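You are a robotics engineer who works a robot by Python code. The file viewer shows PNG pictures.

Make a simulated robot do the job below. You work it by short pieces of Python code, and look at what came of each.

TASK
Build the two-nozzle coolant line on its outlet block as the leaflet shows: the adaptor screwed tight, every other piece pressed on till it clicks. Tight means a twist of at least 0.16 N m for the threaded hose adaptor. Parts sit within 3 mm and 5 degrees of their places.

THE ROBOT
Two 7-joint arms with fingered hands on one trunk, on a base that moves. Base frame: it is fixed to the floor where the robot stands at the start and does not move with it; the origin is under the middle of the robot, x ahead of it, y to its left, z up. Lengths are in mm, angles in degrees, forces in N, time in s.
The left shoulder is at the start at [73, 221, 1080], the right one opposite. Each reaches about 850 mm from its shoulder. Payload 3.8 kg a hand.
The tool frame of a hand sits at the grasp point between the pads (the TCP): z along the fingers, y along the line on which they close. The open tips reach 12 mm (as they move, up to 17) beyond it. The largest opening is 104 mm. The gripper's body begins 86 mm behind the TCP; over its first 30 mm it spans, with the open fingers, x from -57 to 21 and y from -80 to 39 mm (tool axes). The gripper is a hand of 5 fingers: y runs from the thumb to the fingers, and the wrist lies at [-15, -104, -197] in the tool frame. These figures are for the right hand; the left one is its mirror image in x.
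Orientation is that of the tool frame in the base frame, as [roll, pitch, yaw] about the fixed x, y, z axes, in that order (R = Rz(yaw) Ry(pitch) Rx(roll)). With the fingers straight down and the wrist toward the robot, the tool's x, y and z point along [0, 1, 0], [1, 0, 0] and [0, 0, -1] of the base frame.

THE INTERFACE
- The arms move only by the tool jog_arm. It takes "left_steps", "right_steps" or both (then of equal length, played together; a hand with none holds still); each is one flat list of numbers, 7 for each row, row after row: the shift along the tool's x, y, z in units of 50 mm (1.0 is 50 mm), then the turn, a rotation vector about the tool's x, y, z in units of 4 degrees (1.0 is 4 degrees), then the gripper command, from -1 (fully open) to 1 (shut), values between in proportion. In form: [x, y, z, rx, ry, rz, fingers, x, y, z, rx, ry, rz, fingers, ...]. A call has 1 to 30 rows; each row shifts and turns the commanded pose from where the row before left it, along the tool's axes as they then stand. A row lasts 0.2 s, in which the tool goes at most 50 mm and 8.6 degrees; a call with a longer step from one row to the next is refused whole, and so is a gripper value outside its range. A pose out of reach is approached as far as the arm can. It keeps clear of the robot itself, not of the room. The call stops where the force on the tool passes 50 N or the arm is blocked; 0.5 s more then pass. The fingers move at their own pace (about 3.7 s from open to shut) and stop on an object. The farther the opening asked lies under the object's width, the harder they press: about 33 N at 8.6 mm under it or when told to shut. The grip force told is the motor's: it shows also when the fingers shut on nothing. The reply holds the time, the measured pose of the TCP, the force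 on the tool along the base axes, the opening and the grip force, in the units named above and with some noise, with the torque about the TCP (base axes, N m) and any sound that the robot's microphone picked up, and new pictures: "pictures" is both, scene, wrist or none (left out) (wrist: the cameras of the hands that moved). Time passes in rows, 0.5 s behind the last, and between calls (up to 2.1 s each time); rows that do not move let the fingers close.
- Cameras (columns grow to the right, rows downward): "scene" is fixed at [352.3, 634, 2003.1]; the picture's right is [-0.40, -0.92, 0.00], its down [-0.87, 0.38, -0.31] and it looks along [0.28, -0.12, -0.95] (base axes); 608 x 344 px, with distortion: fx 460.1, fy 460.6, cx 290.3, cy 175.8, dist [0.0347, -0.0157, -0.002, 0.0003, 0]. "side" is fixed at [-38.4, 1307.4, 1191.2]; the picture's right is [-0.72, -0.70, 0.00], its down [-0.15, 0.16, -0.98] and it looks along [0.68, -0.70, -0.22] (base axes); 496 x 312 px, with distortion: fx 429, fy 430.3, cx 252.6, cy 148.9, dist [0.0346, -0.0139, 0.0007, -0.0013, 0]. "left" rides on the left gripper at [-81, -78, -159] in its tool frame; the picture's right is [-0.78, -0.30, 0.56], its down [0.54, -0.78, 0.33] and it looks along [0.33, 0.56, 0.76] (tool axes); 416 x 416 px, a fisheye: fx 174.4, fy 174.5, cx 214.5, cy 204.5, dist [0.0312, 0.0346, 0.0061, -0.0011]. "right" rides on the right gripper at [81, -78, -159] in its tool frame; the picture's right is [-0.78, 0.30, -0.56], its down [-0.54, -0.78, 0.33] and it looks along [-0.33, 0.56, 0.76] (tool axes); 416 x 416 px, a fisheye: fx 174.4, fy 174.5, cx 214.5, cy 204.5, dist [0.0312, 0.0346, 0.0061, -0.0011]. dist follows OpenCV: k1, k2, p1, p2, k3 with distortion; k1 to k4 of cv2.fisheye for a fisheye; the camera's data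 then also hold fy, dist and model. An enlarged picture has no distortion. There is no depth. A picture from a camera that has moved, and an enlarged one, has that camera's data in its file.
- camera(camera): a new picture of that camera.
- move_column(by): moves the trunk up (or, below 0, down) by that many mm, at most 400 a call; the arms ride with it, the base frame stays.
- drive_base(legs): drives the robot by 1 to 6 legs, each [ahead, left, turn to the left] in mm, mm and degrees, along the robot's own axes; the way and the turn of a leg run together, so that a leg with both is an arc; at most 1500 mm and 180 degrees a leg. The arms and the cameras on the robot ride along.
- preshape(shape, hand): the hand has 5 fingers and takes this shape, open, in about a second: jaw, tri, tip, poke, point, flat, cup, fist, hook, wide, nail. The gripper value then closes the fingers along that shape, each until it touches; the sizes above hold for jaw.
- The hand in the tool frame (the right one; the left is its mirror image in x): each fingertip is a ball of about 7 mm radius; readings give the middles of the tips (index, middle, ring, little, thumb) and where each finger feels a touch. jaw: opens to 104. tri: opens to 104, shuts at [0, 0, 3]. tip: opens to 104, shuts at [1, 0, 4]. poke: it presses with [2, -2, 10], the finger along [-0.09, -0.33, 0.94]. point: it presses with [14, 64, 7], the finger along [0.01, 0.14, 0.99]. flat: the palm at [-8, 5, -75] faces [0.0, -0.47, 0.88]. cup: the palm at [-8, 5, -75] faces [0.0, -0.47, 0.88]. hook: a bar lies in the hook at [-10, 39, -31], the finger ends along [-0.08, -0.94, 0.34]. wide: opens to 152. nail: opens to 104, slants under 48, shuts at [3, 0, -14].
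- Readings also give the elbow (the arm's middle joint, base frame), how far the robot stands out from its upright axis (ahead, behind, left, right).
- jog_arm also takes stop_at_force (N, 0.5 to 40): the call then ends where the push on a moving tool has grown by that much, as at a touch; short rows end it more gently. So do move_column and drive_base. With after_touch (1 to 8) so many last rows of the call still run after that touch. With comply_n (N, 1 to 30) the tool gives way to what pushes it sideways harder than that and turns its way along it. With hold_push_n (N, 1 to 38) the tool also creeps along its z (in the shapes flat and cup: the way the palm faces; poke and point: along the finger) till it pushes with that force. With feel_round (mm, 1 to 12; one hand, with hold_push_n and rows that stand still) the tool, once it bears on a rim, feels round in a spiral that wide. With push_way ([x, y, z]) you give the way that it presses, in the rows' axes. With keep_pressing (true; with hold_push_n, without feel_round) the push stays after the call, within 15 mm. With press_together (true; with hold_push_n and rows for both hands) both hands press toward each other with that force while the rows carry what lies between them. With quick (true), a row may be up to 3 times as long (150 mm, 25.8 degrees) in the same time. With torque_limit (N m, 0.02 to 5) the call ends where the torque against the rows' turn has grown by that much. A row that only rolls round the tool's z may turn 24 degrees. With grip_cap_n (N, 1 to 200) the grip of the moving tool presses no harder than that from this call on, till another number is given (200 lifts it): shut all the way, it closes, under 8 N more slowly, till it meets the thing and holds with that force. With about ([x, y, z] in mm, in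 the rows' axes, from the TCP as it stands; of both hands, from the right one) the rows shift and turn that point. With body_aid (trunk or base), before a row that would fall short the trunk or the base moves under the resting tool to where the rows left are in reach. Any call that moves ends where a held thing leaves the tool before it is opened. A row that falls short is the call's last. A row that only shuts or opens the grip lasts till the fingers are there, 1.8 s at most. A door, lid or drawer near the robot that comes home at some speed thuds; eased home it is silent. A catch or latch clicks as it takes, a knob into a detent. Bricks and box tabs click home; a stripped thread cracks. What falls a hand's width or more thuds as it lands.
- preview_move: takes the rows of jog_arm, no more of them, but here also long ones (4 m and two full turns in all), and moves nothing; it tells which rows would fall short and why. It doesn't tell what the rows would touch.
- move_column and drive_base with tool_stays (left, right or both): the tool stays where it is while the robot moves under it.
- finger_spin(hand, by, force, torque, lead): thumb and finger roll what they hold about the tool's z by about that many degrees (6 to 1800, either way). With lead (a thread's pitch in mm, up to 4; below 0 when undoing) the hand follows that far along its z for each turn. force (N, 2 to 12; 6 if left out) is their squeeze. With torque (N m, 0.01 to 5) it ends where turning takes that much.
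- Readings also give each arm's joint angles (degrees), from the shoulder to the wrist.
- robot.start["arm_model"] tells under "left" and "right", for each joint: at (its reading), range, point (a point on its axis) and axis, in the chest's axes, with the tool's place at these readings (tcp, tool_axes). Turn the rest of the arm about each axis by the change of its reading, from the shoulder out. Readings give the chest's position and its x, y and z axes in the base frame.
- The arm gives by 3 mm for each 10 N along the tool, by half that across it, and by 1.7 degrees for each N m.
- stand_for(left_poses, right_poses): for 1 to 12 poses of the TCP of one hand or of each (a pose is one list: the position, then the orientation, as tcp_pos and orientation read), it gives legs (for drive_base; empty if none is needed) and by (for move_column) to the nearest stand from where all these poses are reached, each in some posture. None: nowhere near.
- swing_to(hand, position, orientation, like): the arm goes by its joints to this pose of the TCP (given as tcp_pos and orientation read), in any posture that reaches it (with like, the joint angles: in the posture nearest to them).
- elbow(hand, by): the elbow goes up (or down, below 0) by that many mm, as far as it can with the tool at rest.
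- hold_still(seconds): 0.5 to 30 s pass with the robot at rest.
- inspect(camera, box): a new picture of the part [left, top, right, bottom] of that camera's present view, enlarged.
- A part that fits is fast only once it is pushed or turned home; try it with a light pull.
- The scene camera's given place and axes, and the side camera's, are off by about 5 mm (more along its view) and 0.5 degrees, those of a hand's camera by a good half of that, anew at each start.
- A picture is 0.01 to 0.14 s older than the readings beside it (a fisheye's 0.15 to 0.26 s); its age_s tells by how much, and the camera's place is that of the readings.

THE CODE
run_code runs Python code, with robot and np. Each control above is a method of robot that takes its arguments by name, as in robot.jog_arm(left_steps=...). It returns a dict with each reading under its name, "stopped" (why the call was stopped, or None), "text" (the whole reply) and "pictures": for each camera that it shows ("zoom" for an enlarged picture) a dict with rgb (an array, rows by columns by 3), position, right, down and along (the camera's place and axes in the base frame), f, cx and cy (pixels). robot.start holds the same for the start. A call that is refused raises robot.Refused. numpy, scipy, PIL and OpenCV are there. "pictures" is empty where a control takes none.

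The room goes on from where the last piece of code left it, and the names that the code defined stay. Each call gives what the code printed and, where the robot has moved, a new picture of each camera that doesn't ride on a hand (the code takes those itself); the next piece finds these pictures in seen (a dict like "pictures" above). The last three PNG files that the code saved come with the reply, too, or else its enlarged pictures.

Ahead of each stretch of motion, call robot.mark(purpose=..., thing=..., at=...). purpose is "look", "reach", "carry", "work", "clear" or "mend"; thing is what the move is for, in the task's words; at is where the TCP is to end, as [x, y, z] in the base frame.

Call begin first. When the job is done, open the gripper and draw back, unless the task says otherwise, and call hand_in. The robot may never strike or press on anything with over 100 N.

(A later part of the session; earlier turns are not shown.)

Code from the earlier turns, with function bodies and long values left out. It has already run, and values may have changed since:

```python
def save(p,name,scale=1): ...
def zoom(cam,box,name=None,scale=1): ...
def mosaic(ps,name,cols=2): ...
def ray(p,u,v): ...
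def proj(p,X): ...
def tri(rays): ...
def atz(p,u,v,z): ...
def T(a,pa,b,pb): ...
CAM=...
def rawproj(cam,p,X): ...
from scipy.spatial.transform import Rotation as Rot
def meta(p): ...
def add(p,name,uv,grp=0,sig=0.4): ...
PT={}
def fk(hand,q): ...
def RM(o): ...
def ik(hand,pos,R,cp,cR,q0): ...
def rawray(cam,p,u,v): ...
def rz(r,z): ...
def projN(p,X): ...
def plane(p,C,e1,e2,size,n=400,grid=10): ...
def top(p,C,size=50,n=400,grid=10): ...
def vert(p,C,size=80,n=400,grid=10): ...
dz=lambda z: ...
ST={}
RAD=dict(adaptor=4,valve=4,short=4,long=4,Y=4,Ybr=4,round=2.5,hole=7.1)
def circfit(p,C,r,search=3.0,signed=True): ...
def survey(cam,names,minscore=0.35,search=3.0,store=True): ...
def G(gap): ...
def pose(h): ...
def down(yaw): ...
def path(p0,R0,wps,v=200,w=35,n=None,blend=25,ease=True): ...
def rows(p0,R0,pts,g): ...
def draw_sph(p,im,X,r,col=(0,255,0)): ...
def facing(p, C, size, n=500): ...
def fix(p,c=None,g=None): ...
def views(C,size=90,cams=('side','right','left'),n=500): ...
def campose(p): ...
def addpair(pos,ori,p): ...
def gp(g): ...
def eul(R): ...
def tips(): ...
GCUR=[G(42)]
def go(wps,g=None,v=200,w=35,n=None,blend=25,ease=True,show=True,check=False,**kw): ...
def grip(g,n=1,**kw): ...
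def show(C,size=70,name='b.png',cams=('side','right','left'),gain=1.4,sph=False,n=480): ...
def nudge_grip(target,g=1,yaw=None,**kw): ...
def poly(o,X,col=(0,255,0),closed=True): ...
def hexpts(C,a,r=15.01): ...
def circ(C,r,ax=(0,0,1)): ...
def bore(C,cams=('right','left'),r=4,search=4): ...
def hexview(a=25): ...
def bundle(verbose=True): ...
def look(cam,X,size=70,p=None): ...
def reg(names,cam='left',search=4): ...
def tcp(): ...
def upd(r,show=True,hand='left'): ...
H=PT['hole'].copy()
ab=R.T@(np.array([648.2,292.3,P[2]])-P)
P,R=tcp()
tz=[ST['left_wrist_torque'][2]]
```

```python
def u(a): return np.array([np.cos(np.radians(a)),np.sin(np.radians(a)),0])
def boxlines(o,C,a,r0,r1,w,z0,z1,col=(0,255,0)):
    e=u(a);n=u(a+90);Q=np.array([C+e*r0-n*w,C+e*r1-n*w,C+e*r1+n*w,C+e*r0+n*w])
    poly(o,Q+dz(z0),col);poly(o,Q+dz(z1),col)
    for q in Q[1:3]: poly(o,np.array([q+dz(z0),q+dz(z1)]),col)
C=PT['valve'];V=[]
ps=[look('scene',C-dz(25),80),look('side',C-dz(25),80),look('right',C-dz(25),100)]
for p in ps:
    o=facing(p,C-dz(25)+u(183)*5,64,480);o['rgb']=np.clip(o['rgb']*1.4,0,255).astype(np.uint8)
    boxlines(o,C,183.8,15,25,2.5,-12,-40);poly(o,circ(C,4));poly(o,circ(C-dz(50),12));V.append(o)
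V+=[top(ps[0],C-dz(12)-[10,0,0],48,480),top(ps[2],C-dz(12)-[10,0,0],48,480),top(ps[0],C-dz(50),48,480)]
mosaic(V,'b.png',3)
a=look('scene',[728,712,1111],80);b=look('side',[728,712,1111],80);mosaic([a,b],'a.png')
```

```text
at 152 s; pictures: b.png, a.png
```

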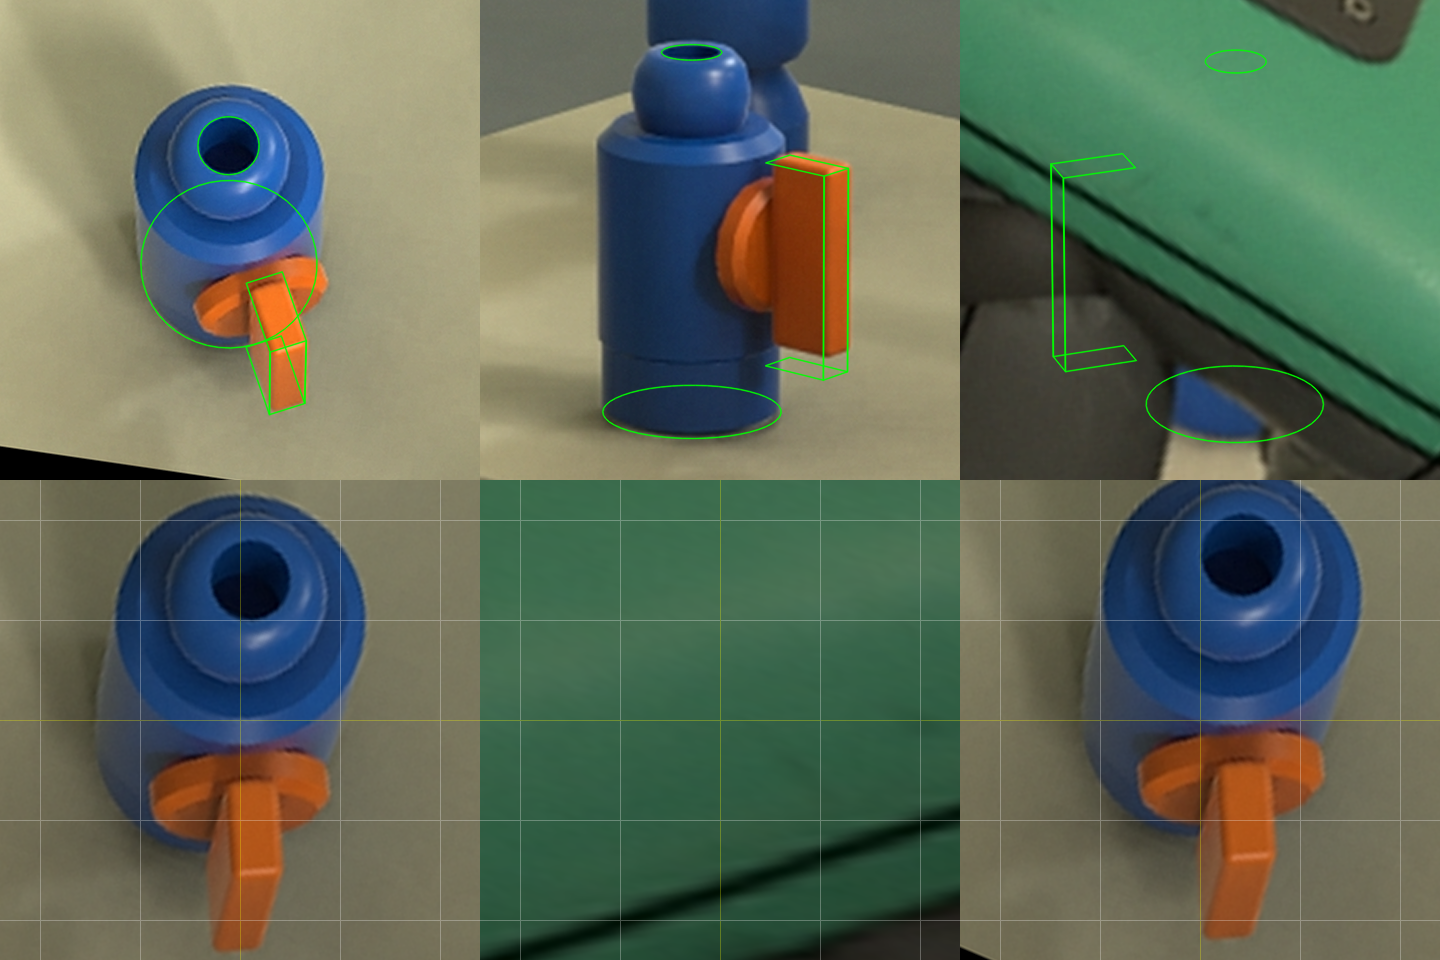

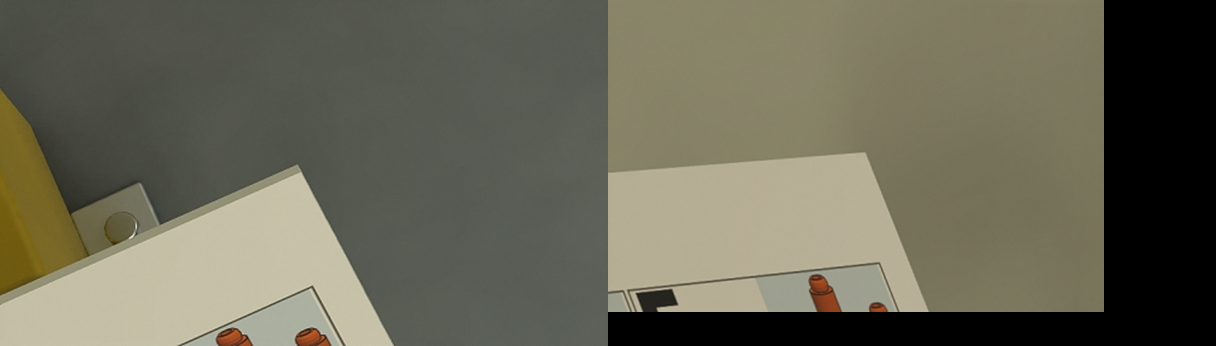

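```python
C=PT['valve'];P,R=tcp()
robot.mark(purpose='clear',thing='threaded hose adaptor',at=[float(P[0]),float(P[1]),960])
tg=[C[0],C[1],C[2]-25+3.5]
pts=[(P+dz(.5),R),(P+dz(1),R),(P+dz(1.5),R)]
pts+=path(P+dz(1.5),R,[([P[0],P[1],965],62),([C[0],C[1],965],25),([C[0],C[1],922],25)],v=150,blend=30)
rl=rows(P,R,pts,G(44));print(len(pts),robot.preview_move(left_steps=rl)['text'][:200])
robot.mark(purpose='reach',thing='valve',at=[float(x) for x in tg])
r=upd(robot.jog_arm(left_steps=rl));GCUR[0]=G(44);print(r['left_elbow'])
reg(['A','valve','short','long','Y','round']);P,R=tcp();print(P,eul(R))
show(C,90,sph=True);
```

```text
18 every row is in reach
left fingertips at the last pose, as now bent (base frame): [[711.0, 518.0, 919.0], [727.0, 529.0, 920.0], [735.0, 550.0, 989.0], [745.0, 555.0, 994.0], [706.0, 553.0, 921.0]]
t 157.3 stop None ["left joints allow a turn about the tool's z of: [110.0, -220.0]"]
   {'tcp_pos': [712.9, 536.4, 921.6], 'orientation': [-179.8, 0.1, 24.5], 'ft_force': [-0.1, -0.3, -0.6], 'wrist_torque': [0.01, -0.03, 0.02], 'finger_gap': 43.1, 'gripper_force': 0.0, 'fingertips': [[-9.1, 27.7, 4.0], [8.5, 29.0, 3.7], [25.4, -7.3, -55.3], [37.8, -7.4, -62.3], [-0.3, -29.5, 3.1]], 'joint angles': [45.9, 63.2, -51.3, 76.3, 106.6, -64.5, -67.9], "joints allow a turn about the tool's z of": [110.0, -220.0]}
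[359.4, 654.1, 1175.1]
reg left [-0.06 -0.07 -1.32  0.03  0.05  0.07] {'A': 0.16, 'valve': 0.17, 'short': 0.05, 'Y': 0.07, 'round': 0.12}
[712.4  536.76 923.63] [-179.78    0.17   24.64]
at 157 s; pictures: scene, side, b.png
```

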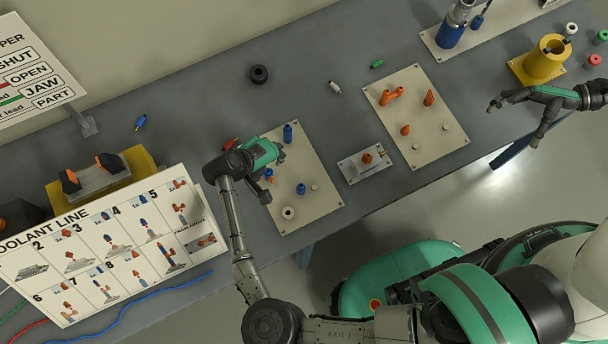

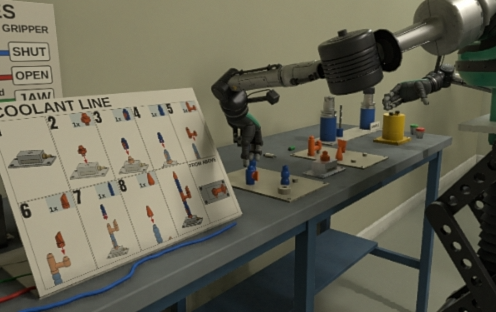

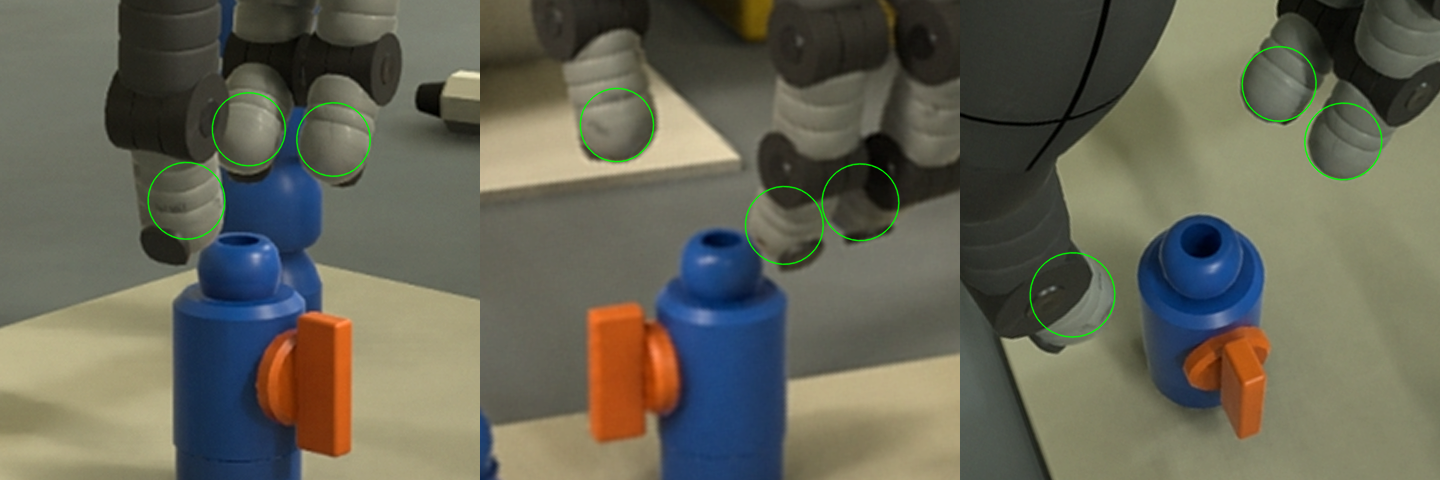

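```python
def ty(yaw): return u(yaw-90)
def descend_grip(tg,yaw,gap=36,cap=30,v=90):
    P,R=tcp();tg=np.array(tg,float)
    pts=path(P,R,[([tg[0],tg[1],P[2]-8],yaw),(tg,yaw)],v=v)
    pts+=[pts[-1]]
    rl=rows(P,R,pts,G(gap))+[0,0,0,0,0,0,1]*2
    r=upd(robot.jog_arm(left_steps=rl,grip_cap_n=cap));GCUR[0]=1;return r
descend_grip(np.array(tg)-0.8*ty(25),25)
reg(['A','short','long','Y','round']);P,R=tcp();print(P,eul(R))
show(C-dz(25),80,sph=True);
```

```text
t 160.5 stop None ["left joints allow a turn about the tool's z of: [70.0, -230.0]"]
   {'tcp_pos': [712.5, 535.7, 883.7], 'orientation': [-179.8, 0.1, 25.1], 'ft_force': [-0.2, 0.3, 1.1], 'mean force': [0.05, -0.11, -0.02], 'wrist_torque': [0.01, 0.01, 0.01], 'finger_gap': 17.0, 'gripper_force': 21.1, 'fingertips': [[-7.9, 16.2, 4.3], [10.2, 15.0, 3.8], [25.3, -6.9, -62.2], [35.8, -7.3, -66.7], [-1.3, -15.7, 1.6]], 'touch': [[-6.2, 13.4, 4.0], [6.6, 11.3, 4.5], None, None, [-1.3, -11.2, 3.4]], 'joint angles': [43.3, 60.3, -51.6, 72.2, 106.1, -61.8, -71.3], "joints allow a turn about the tool's z of": [70.0, -230.0]}
reg left [ 0.31 -1.66 -0.91  0.    0.03  0.01] {'A': 0.2, 'short': 0.1, 'long': 0.07, 'Y': 0.17, 'round': 0.06}
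[712.8  537.37 884.76] [-179.71    0.09   25.14]
at 160 s; pictures: scene, side, b.png
```

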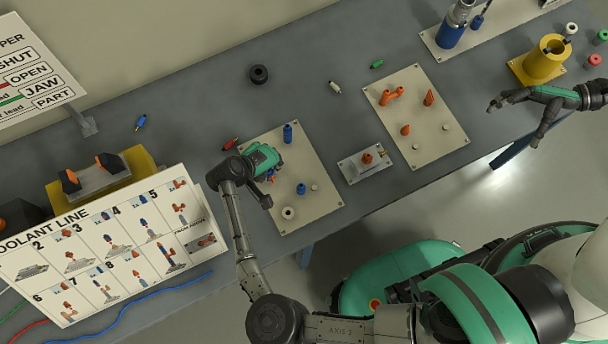

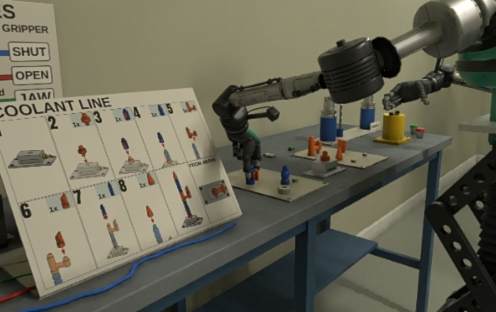

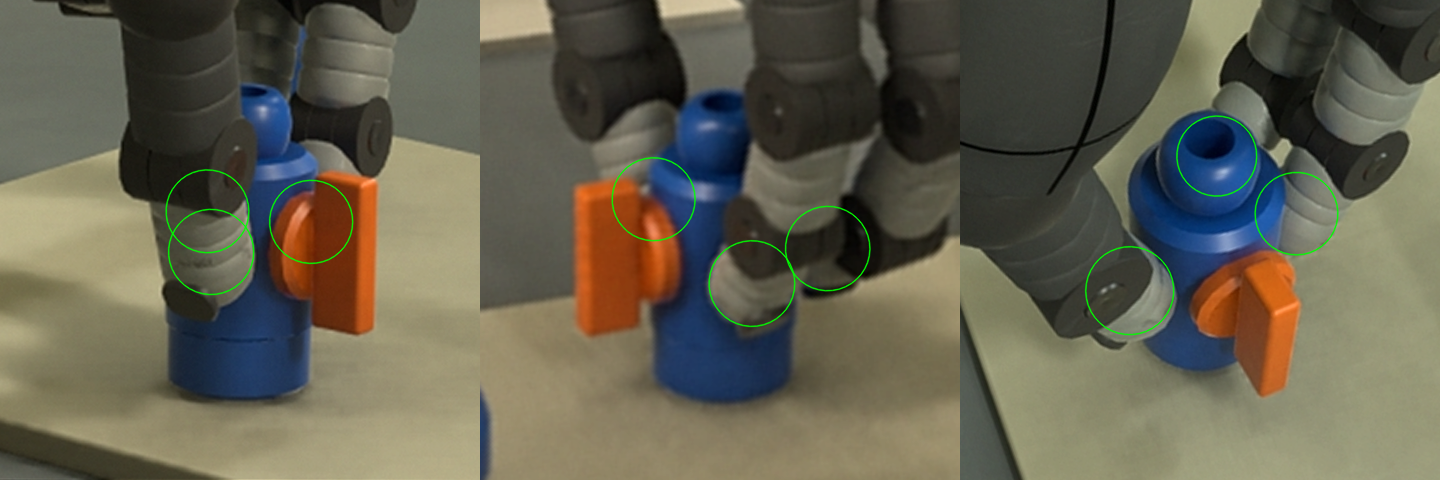

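```python
A=PT['A'];t=[A[0]+0.3,A[1]+0.5,948]
robot.mark(purpose='carry',thing='valve',at=[float(t[0]),float(t[1]),932])
go([([P[0],P[1],960],None),([t[0],t[1],965],25),(t,25)],v=140,blend=35,check=True)
reg(['short','long','Y','Ybr','round']);reg(['long','Y','Ybr','short'],'right');P,R=tcp();print(P,eul(R))
def outline(o,B,ax,prof,col=(0,255,0)):
    ax=np.array(ax,float);ax/=np.linalg.norm(ax);d=B-o['position'];s=np.cross(d,ax);s/=np.linalg.norm(s)
    for sg in (1,-1): poly(o,np.array([B+ax*h+sg*s*r for h,r in prof]),col,False)
    poly(o,circ(B+ax*prof[0][0],prof[0][1],ax),col);poly(o,circ(B+ax*prof[-1][0],prof[-1][1],ax),col)
def vshow(C,size=80,n=640,gain=1.4,cams=('side','right'),grid=10,name='a.png'):
    V=[vert(look(c,C,size*(1.1 if c in CAM else 1.45)),C,size,n,grid) for c in cams]
    for o in V: o['rgb']=np.clip(o['rgb']*gain,0,255).astype(np.uint8)
    mosaic(V,name,len(V))
vshow(A+dz(20),96,768);show(A+dz(25),90);
```

```text
t 163.9 stop None ["left joints allow a turn about the tool's z of: [170.0, -110.0]"]
   {'tcp_pos': [648.4, 291.7, 947.0], 'orientation': [179.6, 0.1, 25.1], 'ft_force': [0.2, 0.1, 0.0], 'wrist_torque': [0.02, -0.02, 0.01], 'finger_gap': 16.6, 'gripper_force': 21.3, 'fingertips': [[-7.9, 16.2, 4.3], [10.2, 15.0, 3.8], [26.3, -5.3, -65.6], [36.4, -6.2, -71.2], [-0.2, -15.6, 2.7]], 'touch': [[-5.8, 11.2, 3.9], [7.0, 10.7, 4.2], None, None, [-0.9, -11.1, 2.9]], 'joint angles': [49.0, 55.6, -61.6, 111.5, 76.7, -54.4, -18.3], "joints allow a turn about the tool's z of": [170.0, -110.0]}
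   tcp [648.58 292.7  946.75] [179.69   0.08  25.12] aim [648.48 292.87 948.  ]
reg left [-0.85 -1.98 -2.16  0.03 -0.04  0.  ] {'short': 0.11, 'long': 0.1, 'Ybr': 0.11, 'round': 0.27}
reg right [ 0.13 -0.2   0.5  -0.05  0.05 -0.03] {'long': 0.16, 'Y': 0.04, 'Ybr': 0.04, 'short': 0.11}
[648.09 292.61 949.36] [179.75   0.04  25.13]
at 164 s; pictures: scene, side, a.png, b.png
```

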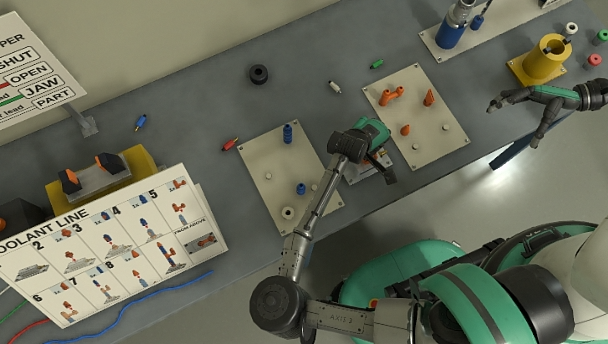

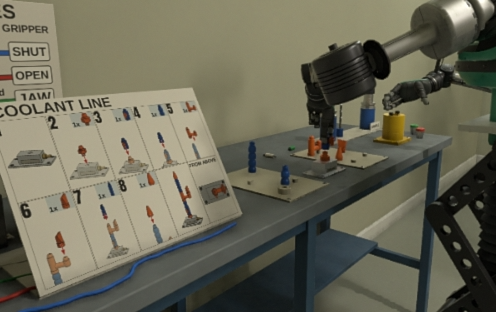

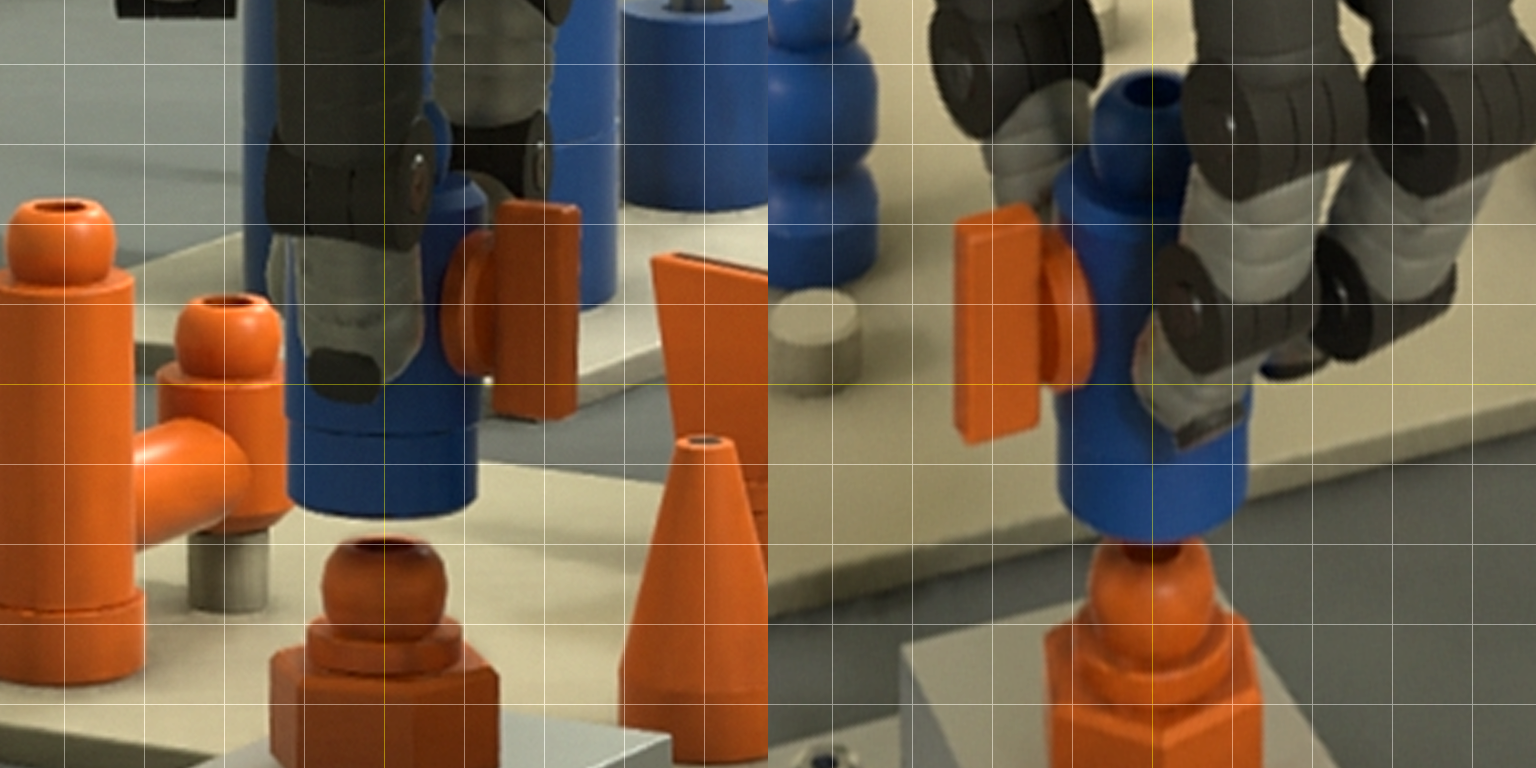

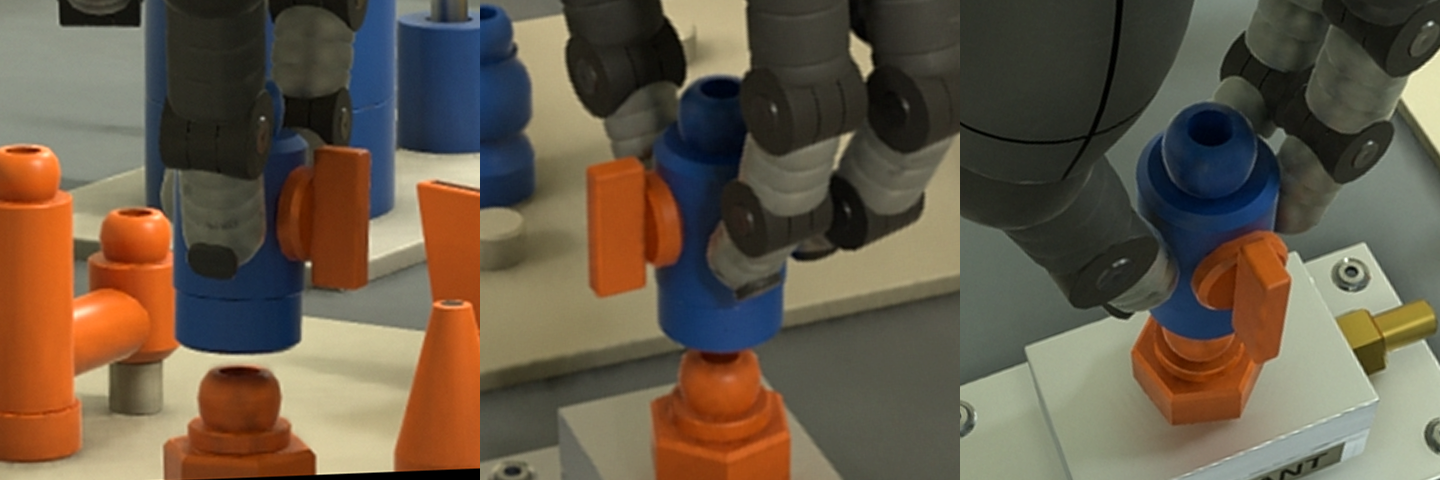

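```python
T_,e=bore(A+dz(56));print(T_,e)
def valveview(T_,angs):
    ps=[look('left',T_-dz(25),100),look('side',T_-dz(25),80),look('right',T_-dz(25),100)];V=[]
    for a in angs:
        for p in ps:
            o=facing(p,T_-dz(25)+u(183)*5,64,480);o['rgb']=np.clip(o['rgb']*1.5,0,255).astype(np.uint8)
            boxlines(o,T_,a,15,25,2.5,-11,-37);poly(o,circ(T_,4));poly(o,circ(T_-dz(49.5),12));V.append(o)
    mosaic(V,'b.png',3);mosaic([top(ps[0],T_-dz(11)-[15,0,0],48,480,5),top(ps[0],T_-dz(37)-[15,0,0],48,480,5)],'a.png')
valveview(T_,[183.8,190])
```

```text
right [648.68 293.37 969.84] 0.55
   left [648.48 290.57 969.84] 0.55
[647.74 290.89 971.02] [0.16655855047269466, 0.16655855047270282]
at 164 s; pictures: b.png, a.png
```

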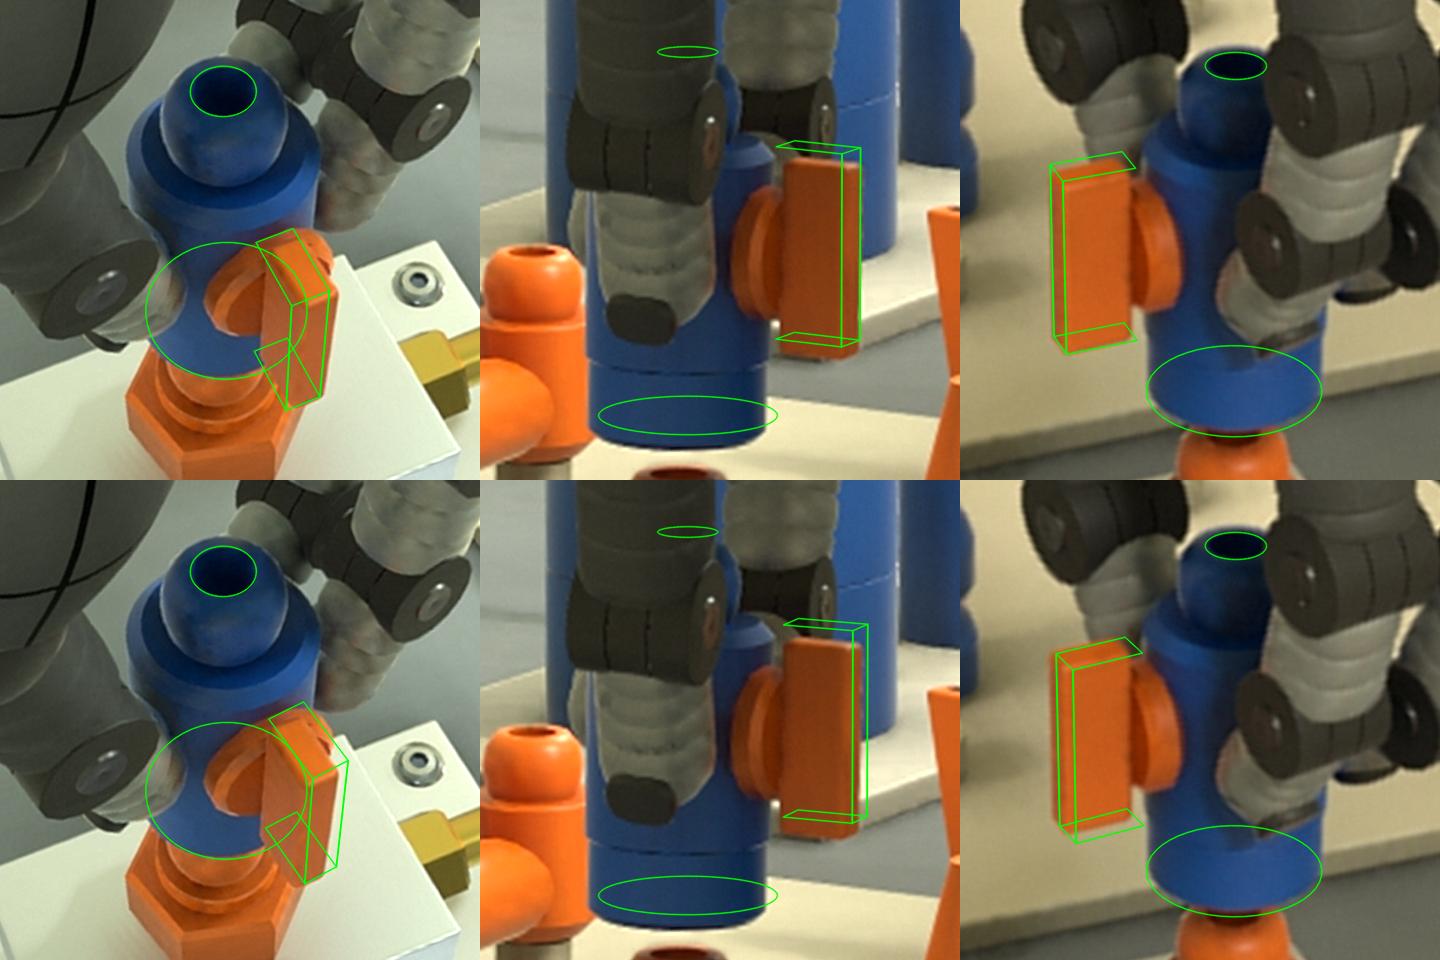

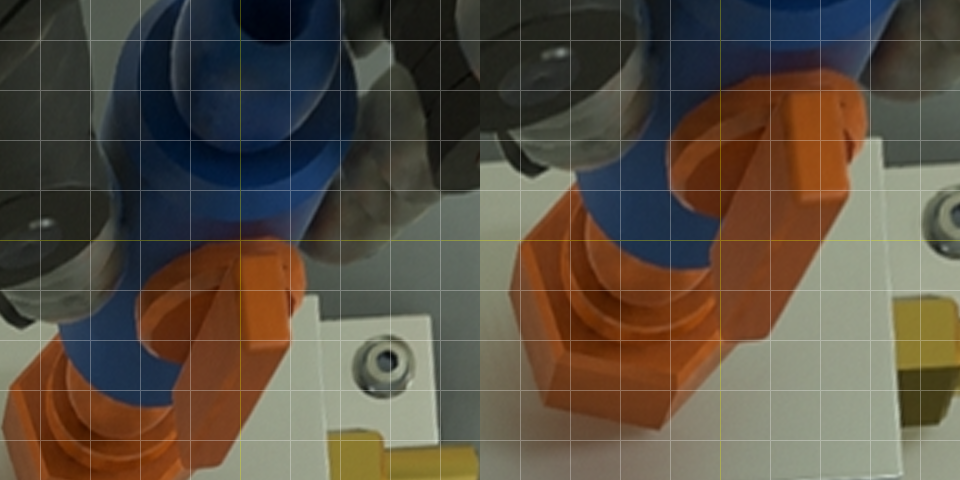

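```python
P,R=tcp();R2=Rot.from_euler('z',-3,degrees=True).as_matrix()@R
go([(P+[-0.15,0,-5],R2),(P+[-0.15,0,-19],R2)],v=14,w=10,ease=False,blend=1,stop_at_force=5)
vshow(A+dz(20),96,768)
```

```text
t 166.1 stop stopped in row 7 (left hand): the force on the tool changed by as much as was asked; the commanded pose now lies on the row's line, as far along as the tool got ["left joints allow a turn about the tool's z of: [160.0, -110.0]", 'heard: snap', "stopped in row 7 (left hand): the force on the tool changed by as much as was asked; the commanded pose now lies on the row's line, as far along as the tool got"]
   {'tcp_pos': [649.8, 291.0, 932.0], 'orientation': [179.6, -0.2, 22.3], 'ft_force': [5.1, -0.7, -0.2], 'wrist_torque': [0.0, -0.09, 0.1], 'finger_gap': 15.2, 'gripper_force': 29.9, 'fingertips': [[-9.4, 14.0, 3.1], [5.5, 15.0, 3.8], [26.3, -5.3, -65.6], [36.4, -6.2, -71.2], [1.6, -17.0, 2.7]], 'touch': [[-6.1, 11.1, 3.3], [3.5, 12.2, 7.1], None, None, [-0.4, -12.2, 2.4]], 'joint angles': [47.9, 54.6, -62.1, 109.3, 78.1, -53.6, -23.5], "joints allow a turn about the tool's z of": [160.0, -110.0]}
   tcp [649.84 291.77 932.25] [179.57  -0.16  22.32] aim [647.94 292.61 930.36]
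at 166 s; pictures: scene, side, a.png
```

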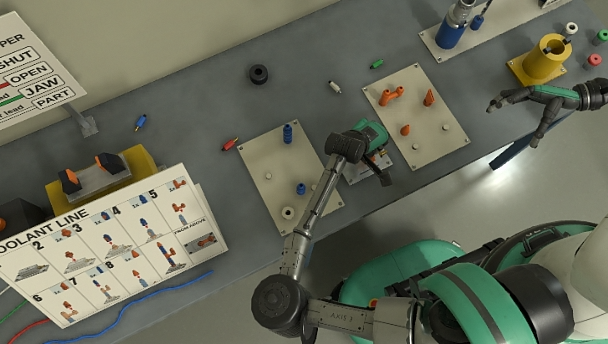

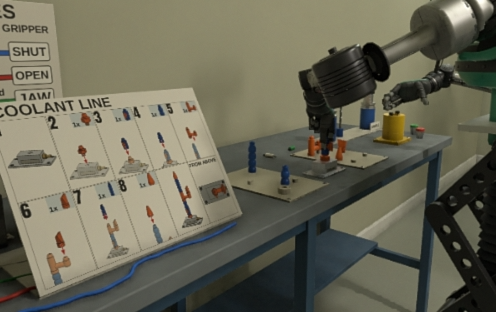

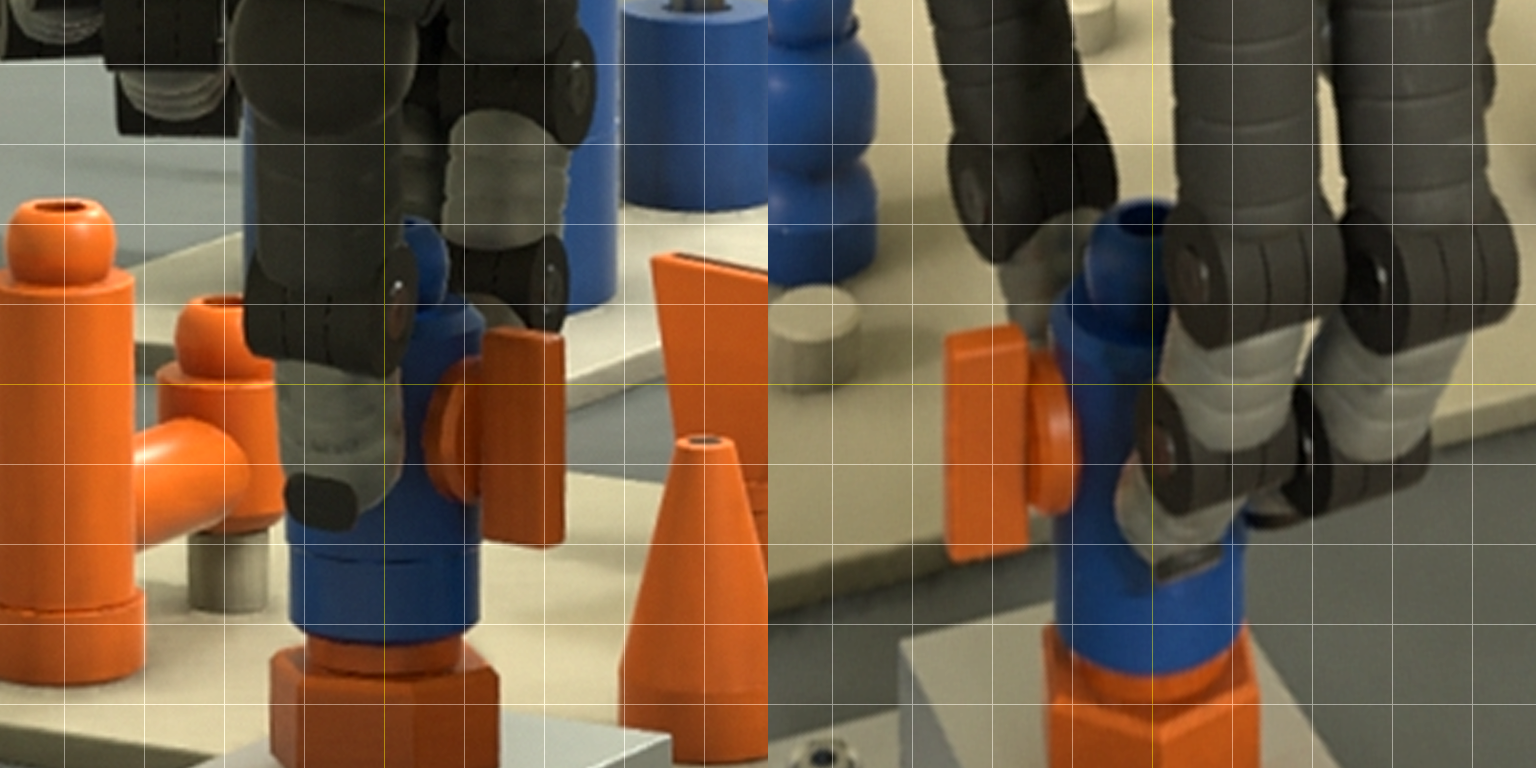

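```python
PT['V']=A+dz(39.8);RAD['V']=4
reg(['V','short','long','Y','Ybr','round']);reg(['long','Y','Ybr','short'],'right');P,R=tcp();print(P,eul(R))
valveview(PT['V'],[183.8,178])
```

```text
reg left [0.13 0.14 0.04 0.   0.05 0.06] {'V': 0.06, 'short': 0.14, 'long': 0.08, 'Ybr': 0.07, 'round': 0.01}
reg right [ 0.33 -0.24  0.55 -0.06  0.06 -0.02] {'long': 0.09, 'Y': 0.08, 'Ybr': 0.04, 'short': 0.06}
[649.7  292.63 932.28] [179.59  -0.12  22.28]
at 166 s; pictures: b.png, a.png
```

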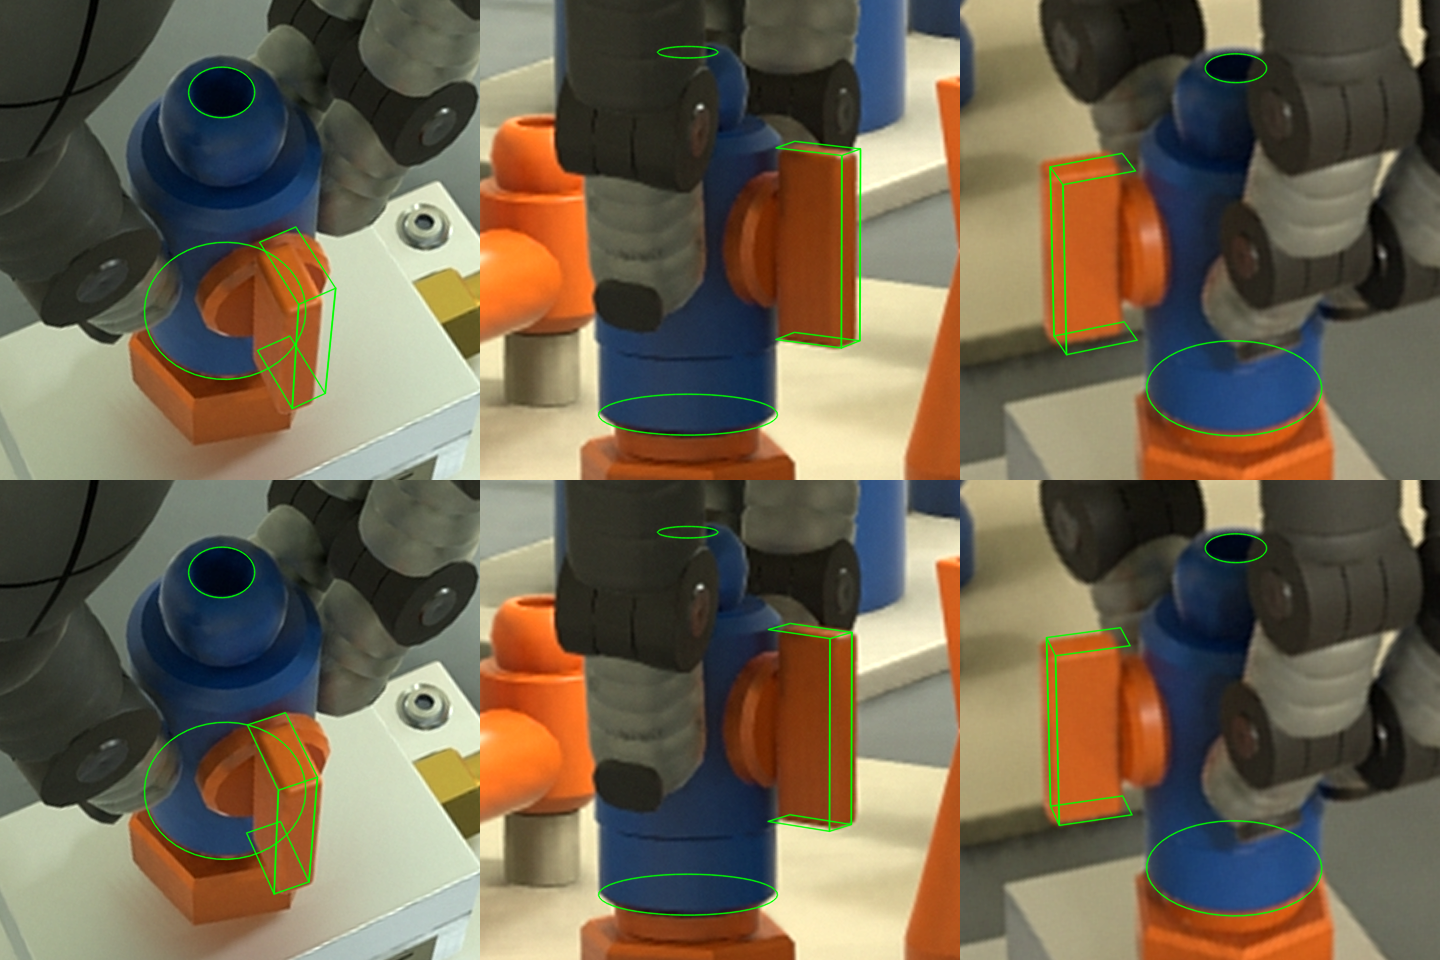

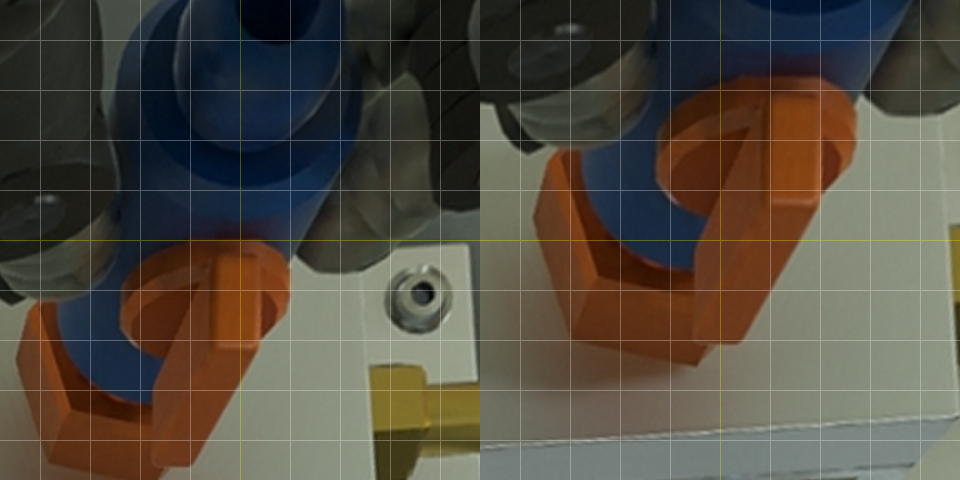

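```python
robot.mark(purpose='work',thing='valve',at=[648.5,292.6,934])
go([(P+[-1.2,0,1.8],R)],n=3,ease=False,grip_cap_n=16)
reg(['V','short','long','Y','Ybr','round']);P,R=tcp();print(P,eul(R))
valveview(PT['V'],[183.8,179])
```

```text
t 167.2 stop None ["left joints allow a turn about the tool's z of: [160.0, -110.0]"]
   {'tcp_pos': [648.3, 292.1, 933.3], 'orientation': [179.6, -0.3, 21.8], 'ft_force': [4.9, 0.5, -2.7], 'wrist_torque': [-0.02, 0.0, -0.02], 'finger_gap': 16.5, 'gripper_force': 16.8, 'fingertips': [[-9.5, 15.0, 4.1], [9.4, 14.6, 4.3], [26.3, -5.3, -65.6], [36.4, -6.2, -71.2], [1.3, -16.0, 3.2]], 'touch': [[-6.7, 10.8, 3.9], [6.0, 10.7, 4.1], None, None, [0.3, -10.8, 3.4]], 'joint angles': [47.9, 54.9, -62.0, 109.7, 78.4, -53.6, -24.0], "joints allow a turn about the tool's z of": [160.0, -110.0]}
   tcp [647.79 292.32 932.71] [179.6   -0.17  21.79] aim [648.5  292.63 934.08]
reg left [-0.66  0.14 -0.39 -0.08 -0.05  0.02] {'V': 0.13, 'short': 0.03, 'long': 0.17, 'Ybr': 0.06, 'round': 0.07}
[647.83 293.09 932.77] [179.64  -0.12  21.82]
at 167 s; pictures: scene, side, b.png, a.png
```

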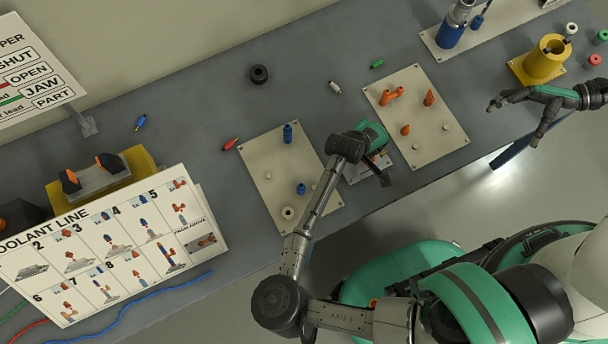

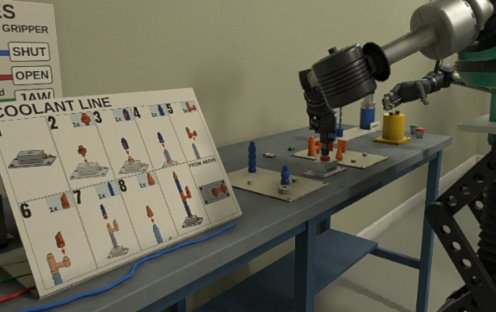

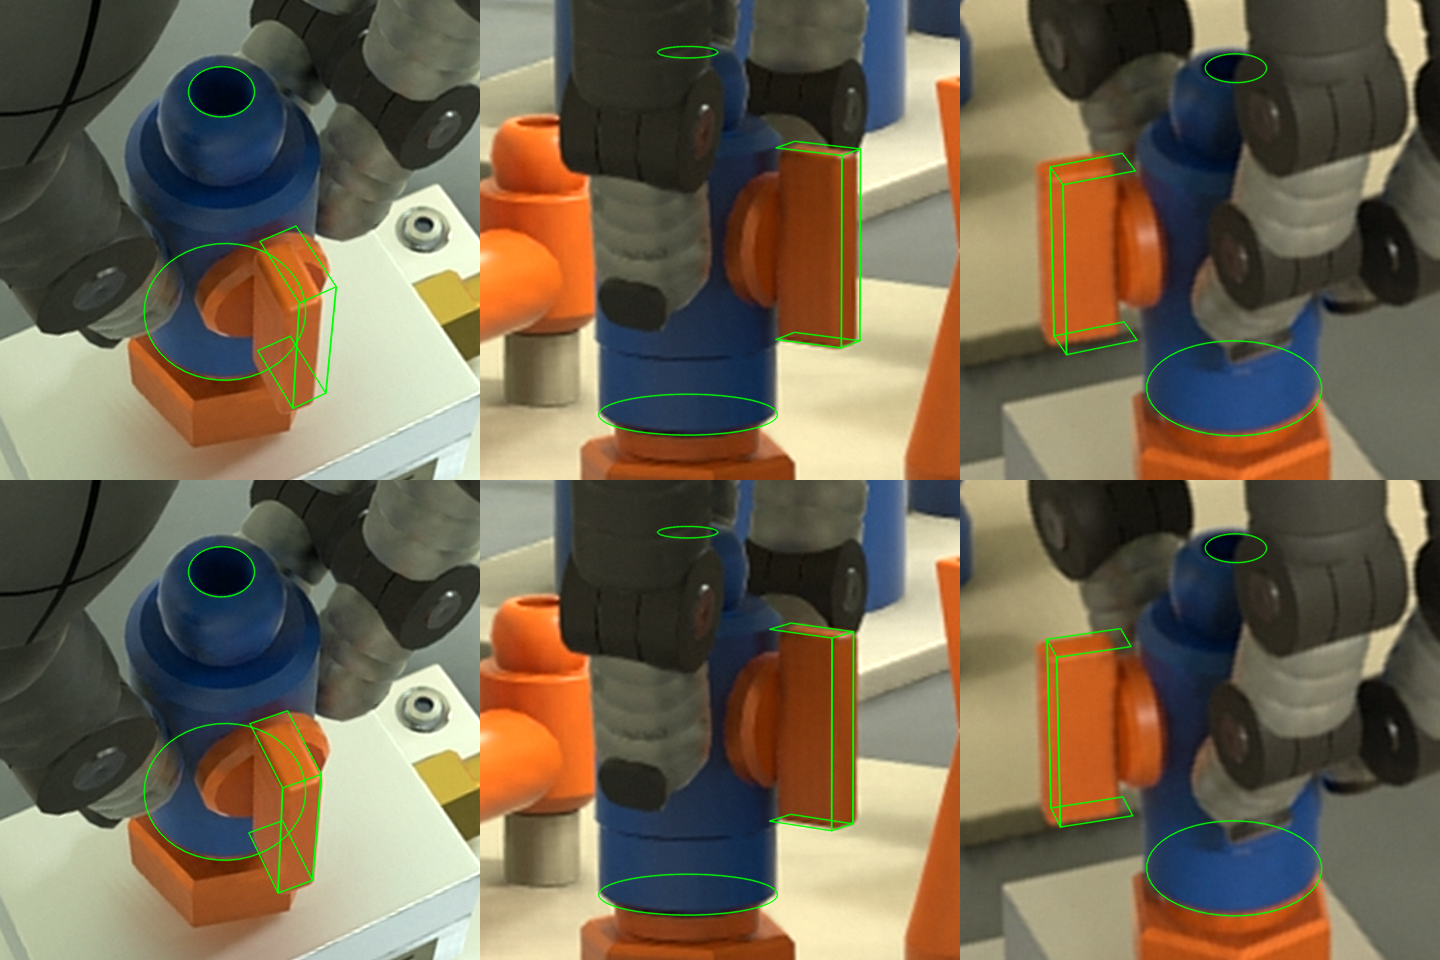

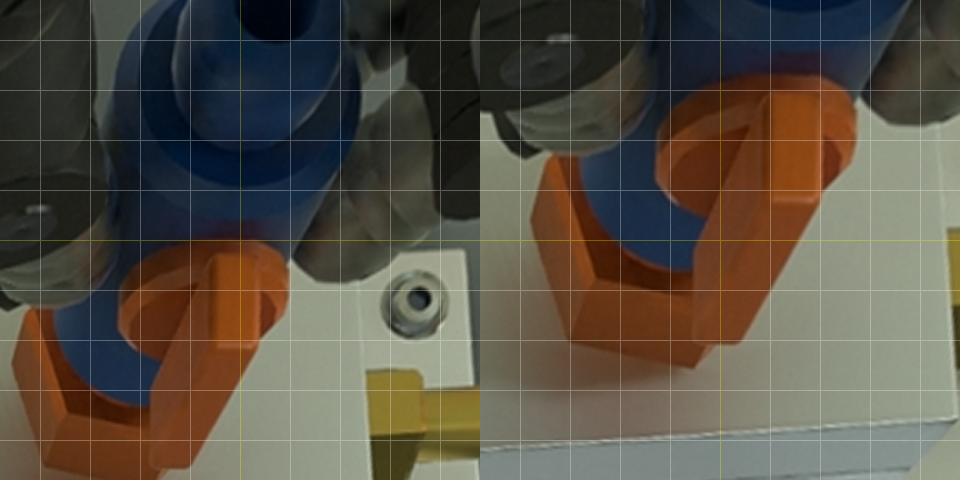

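```python
R2=Rot.from_euler('z',6,degrees=True).as_matrix()@R
go([(P+[0.8,0,-0.6],R2)],n=6,ease=False,torque_limit=0.1)
reg(['V','short','long','Y','Ybr','round']);P,R=tcp();print(P,eul(R))
valveview(PT['V'],[183.8,179])
```

```text
t 169.1 stop stopped in row 6 (left hand): the torque grew by the amount asked; the commanded pose is now the measured one ["left joints allow a turn about the tool's z of: [170.0, -110.0]", 'stopped in row 6 (left hand): the torque grew by the amount asked; the commanded pose is now the measured one']
   {'tcp_pos': [648.1, 291.6, 933.3], 'orientation': [179.9, -0.2, 26.1], 'ft_force': [2.5, 0.2, -1.4], 'wrist_torque': [-0.04, -0.01, -0.12], 'finger_gap': 17.1, 'gripper_force': 15.8, 'fingertips': [[-8.1, 15.4, 3.9], [7.8, 14.9, 4.1], [26.3, -5.3, -65.6], [36.4, -6.2, -71.2], [1.3, -17.3, 2.6]], 'touch': [[-5.7, 11.8, 4.0], [7.3, 11.1, 3.6], None, None, [1.2, -10.9, 3.1]], 'joint angles': [47.4, 55.2, -62.1, 111.2, 74.2, -52.9, -17.3], "joints allow a turn about the tool's z of": [170.0, -110.0]}
   tcp [648.22 292.26 932.84] [179.93  -0.21  26.09] aim [648.63 293.09 932.17]
reg left [ 0.3  -0.41 -0.46  0.01 -0.02 -0.06] {'V': 0.08, 'short': 0.05, 'long': 0.06, 'Ybr': 0.04, 'round': 0.06}
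[647.82 292.65 932.72] [179.92  -0.21  26.12]
at 169 s; pictures: scene, side, b.png, a.png
```

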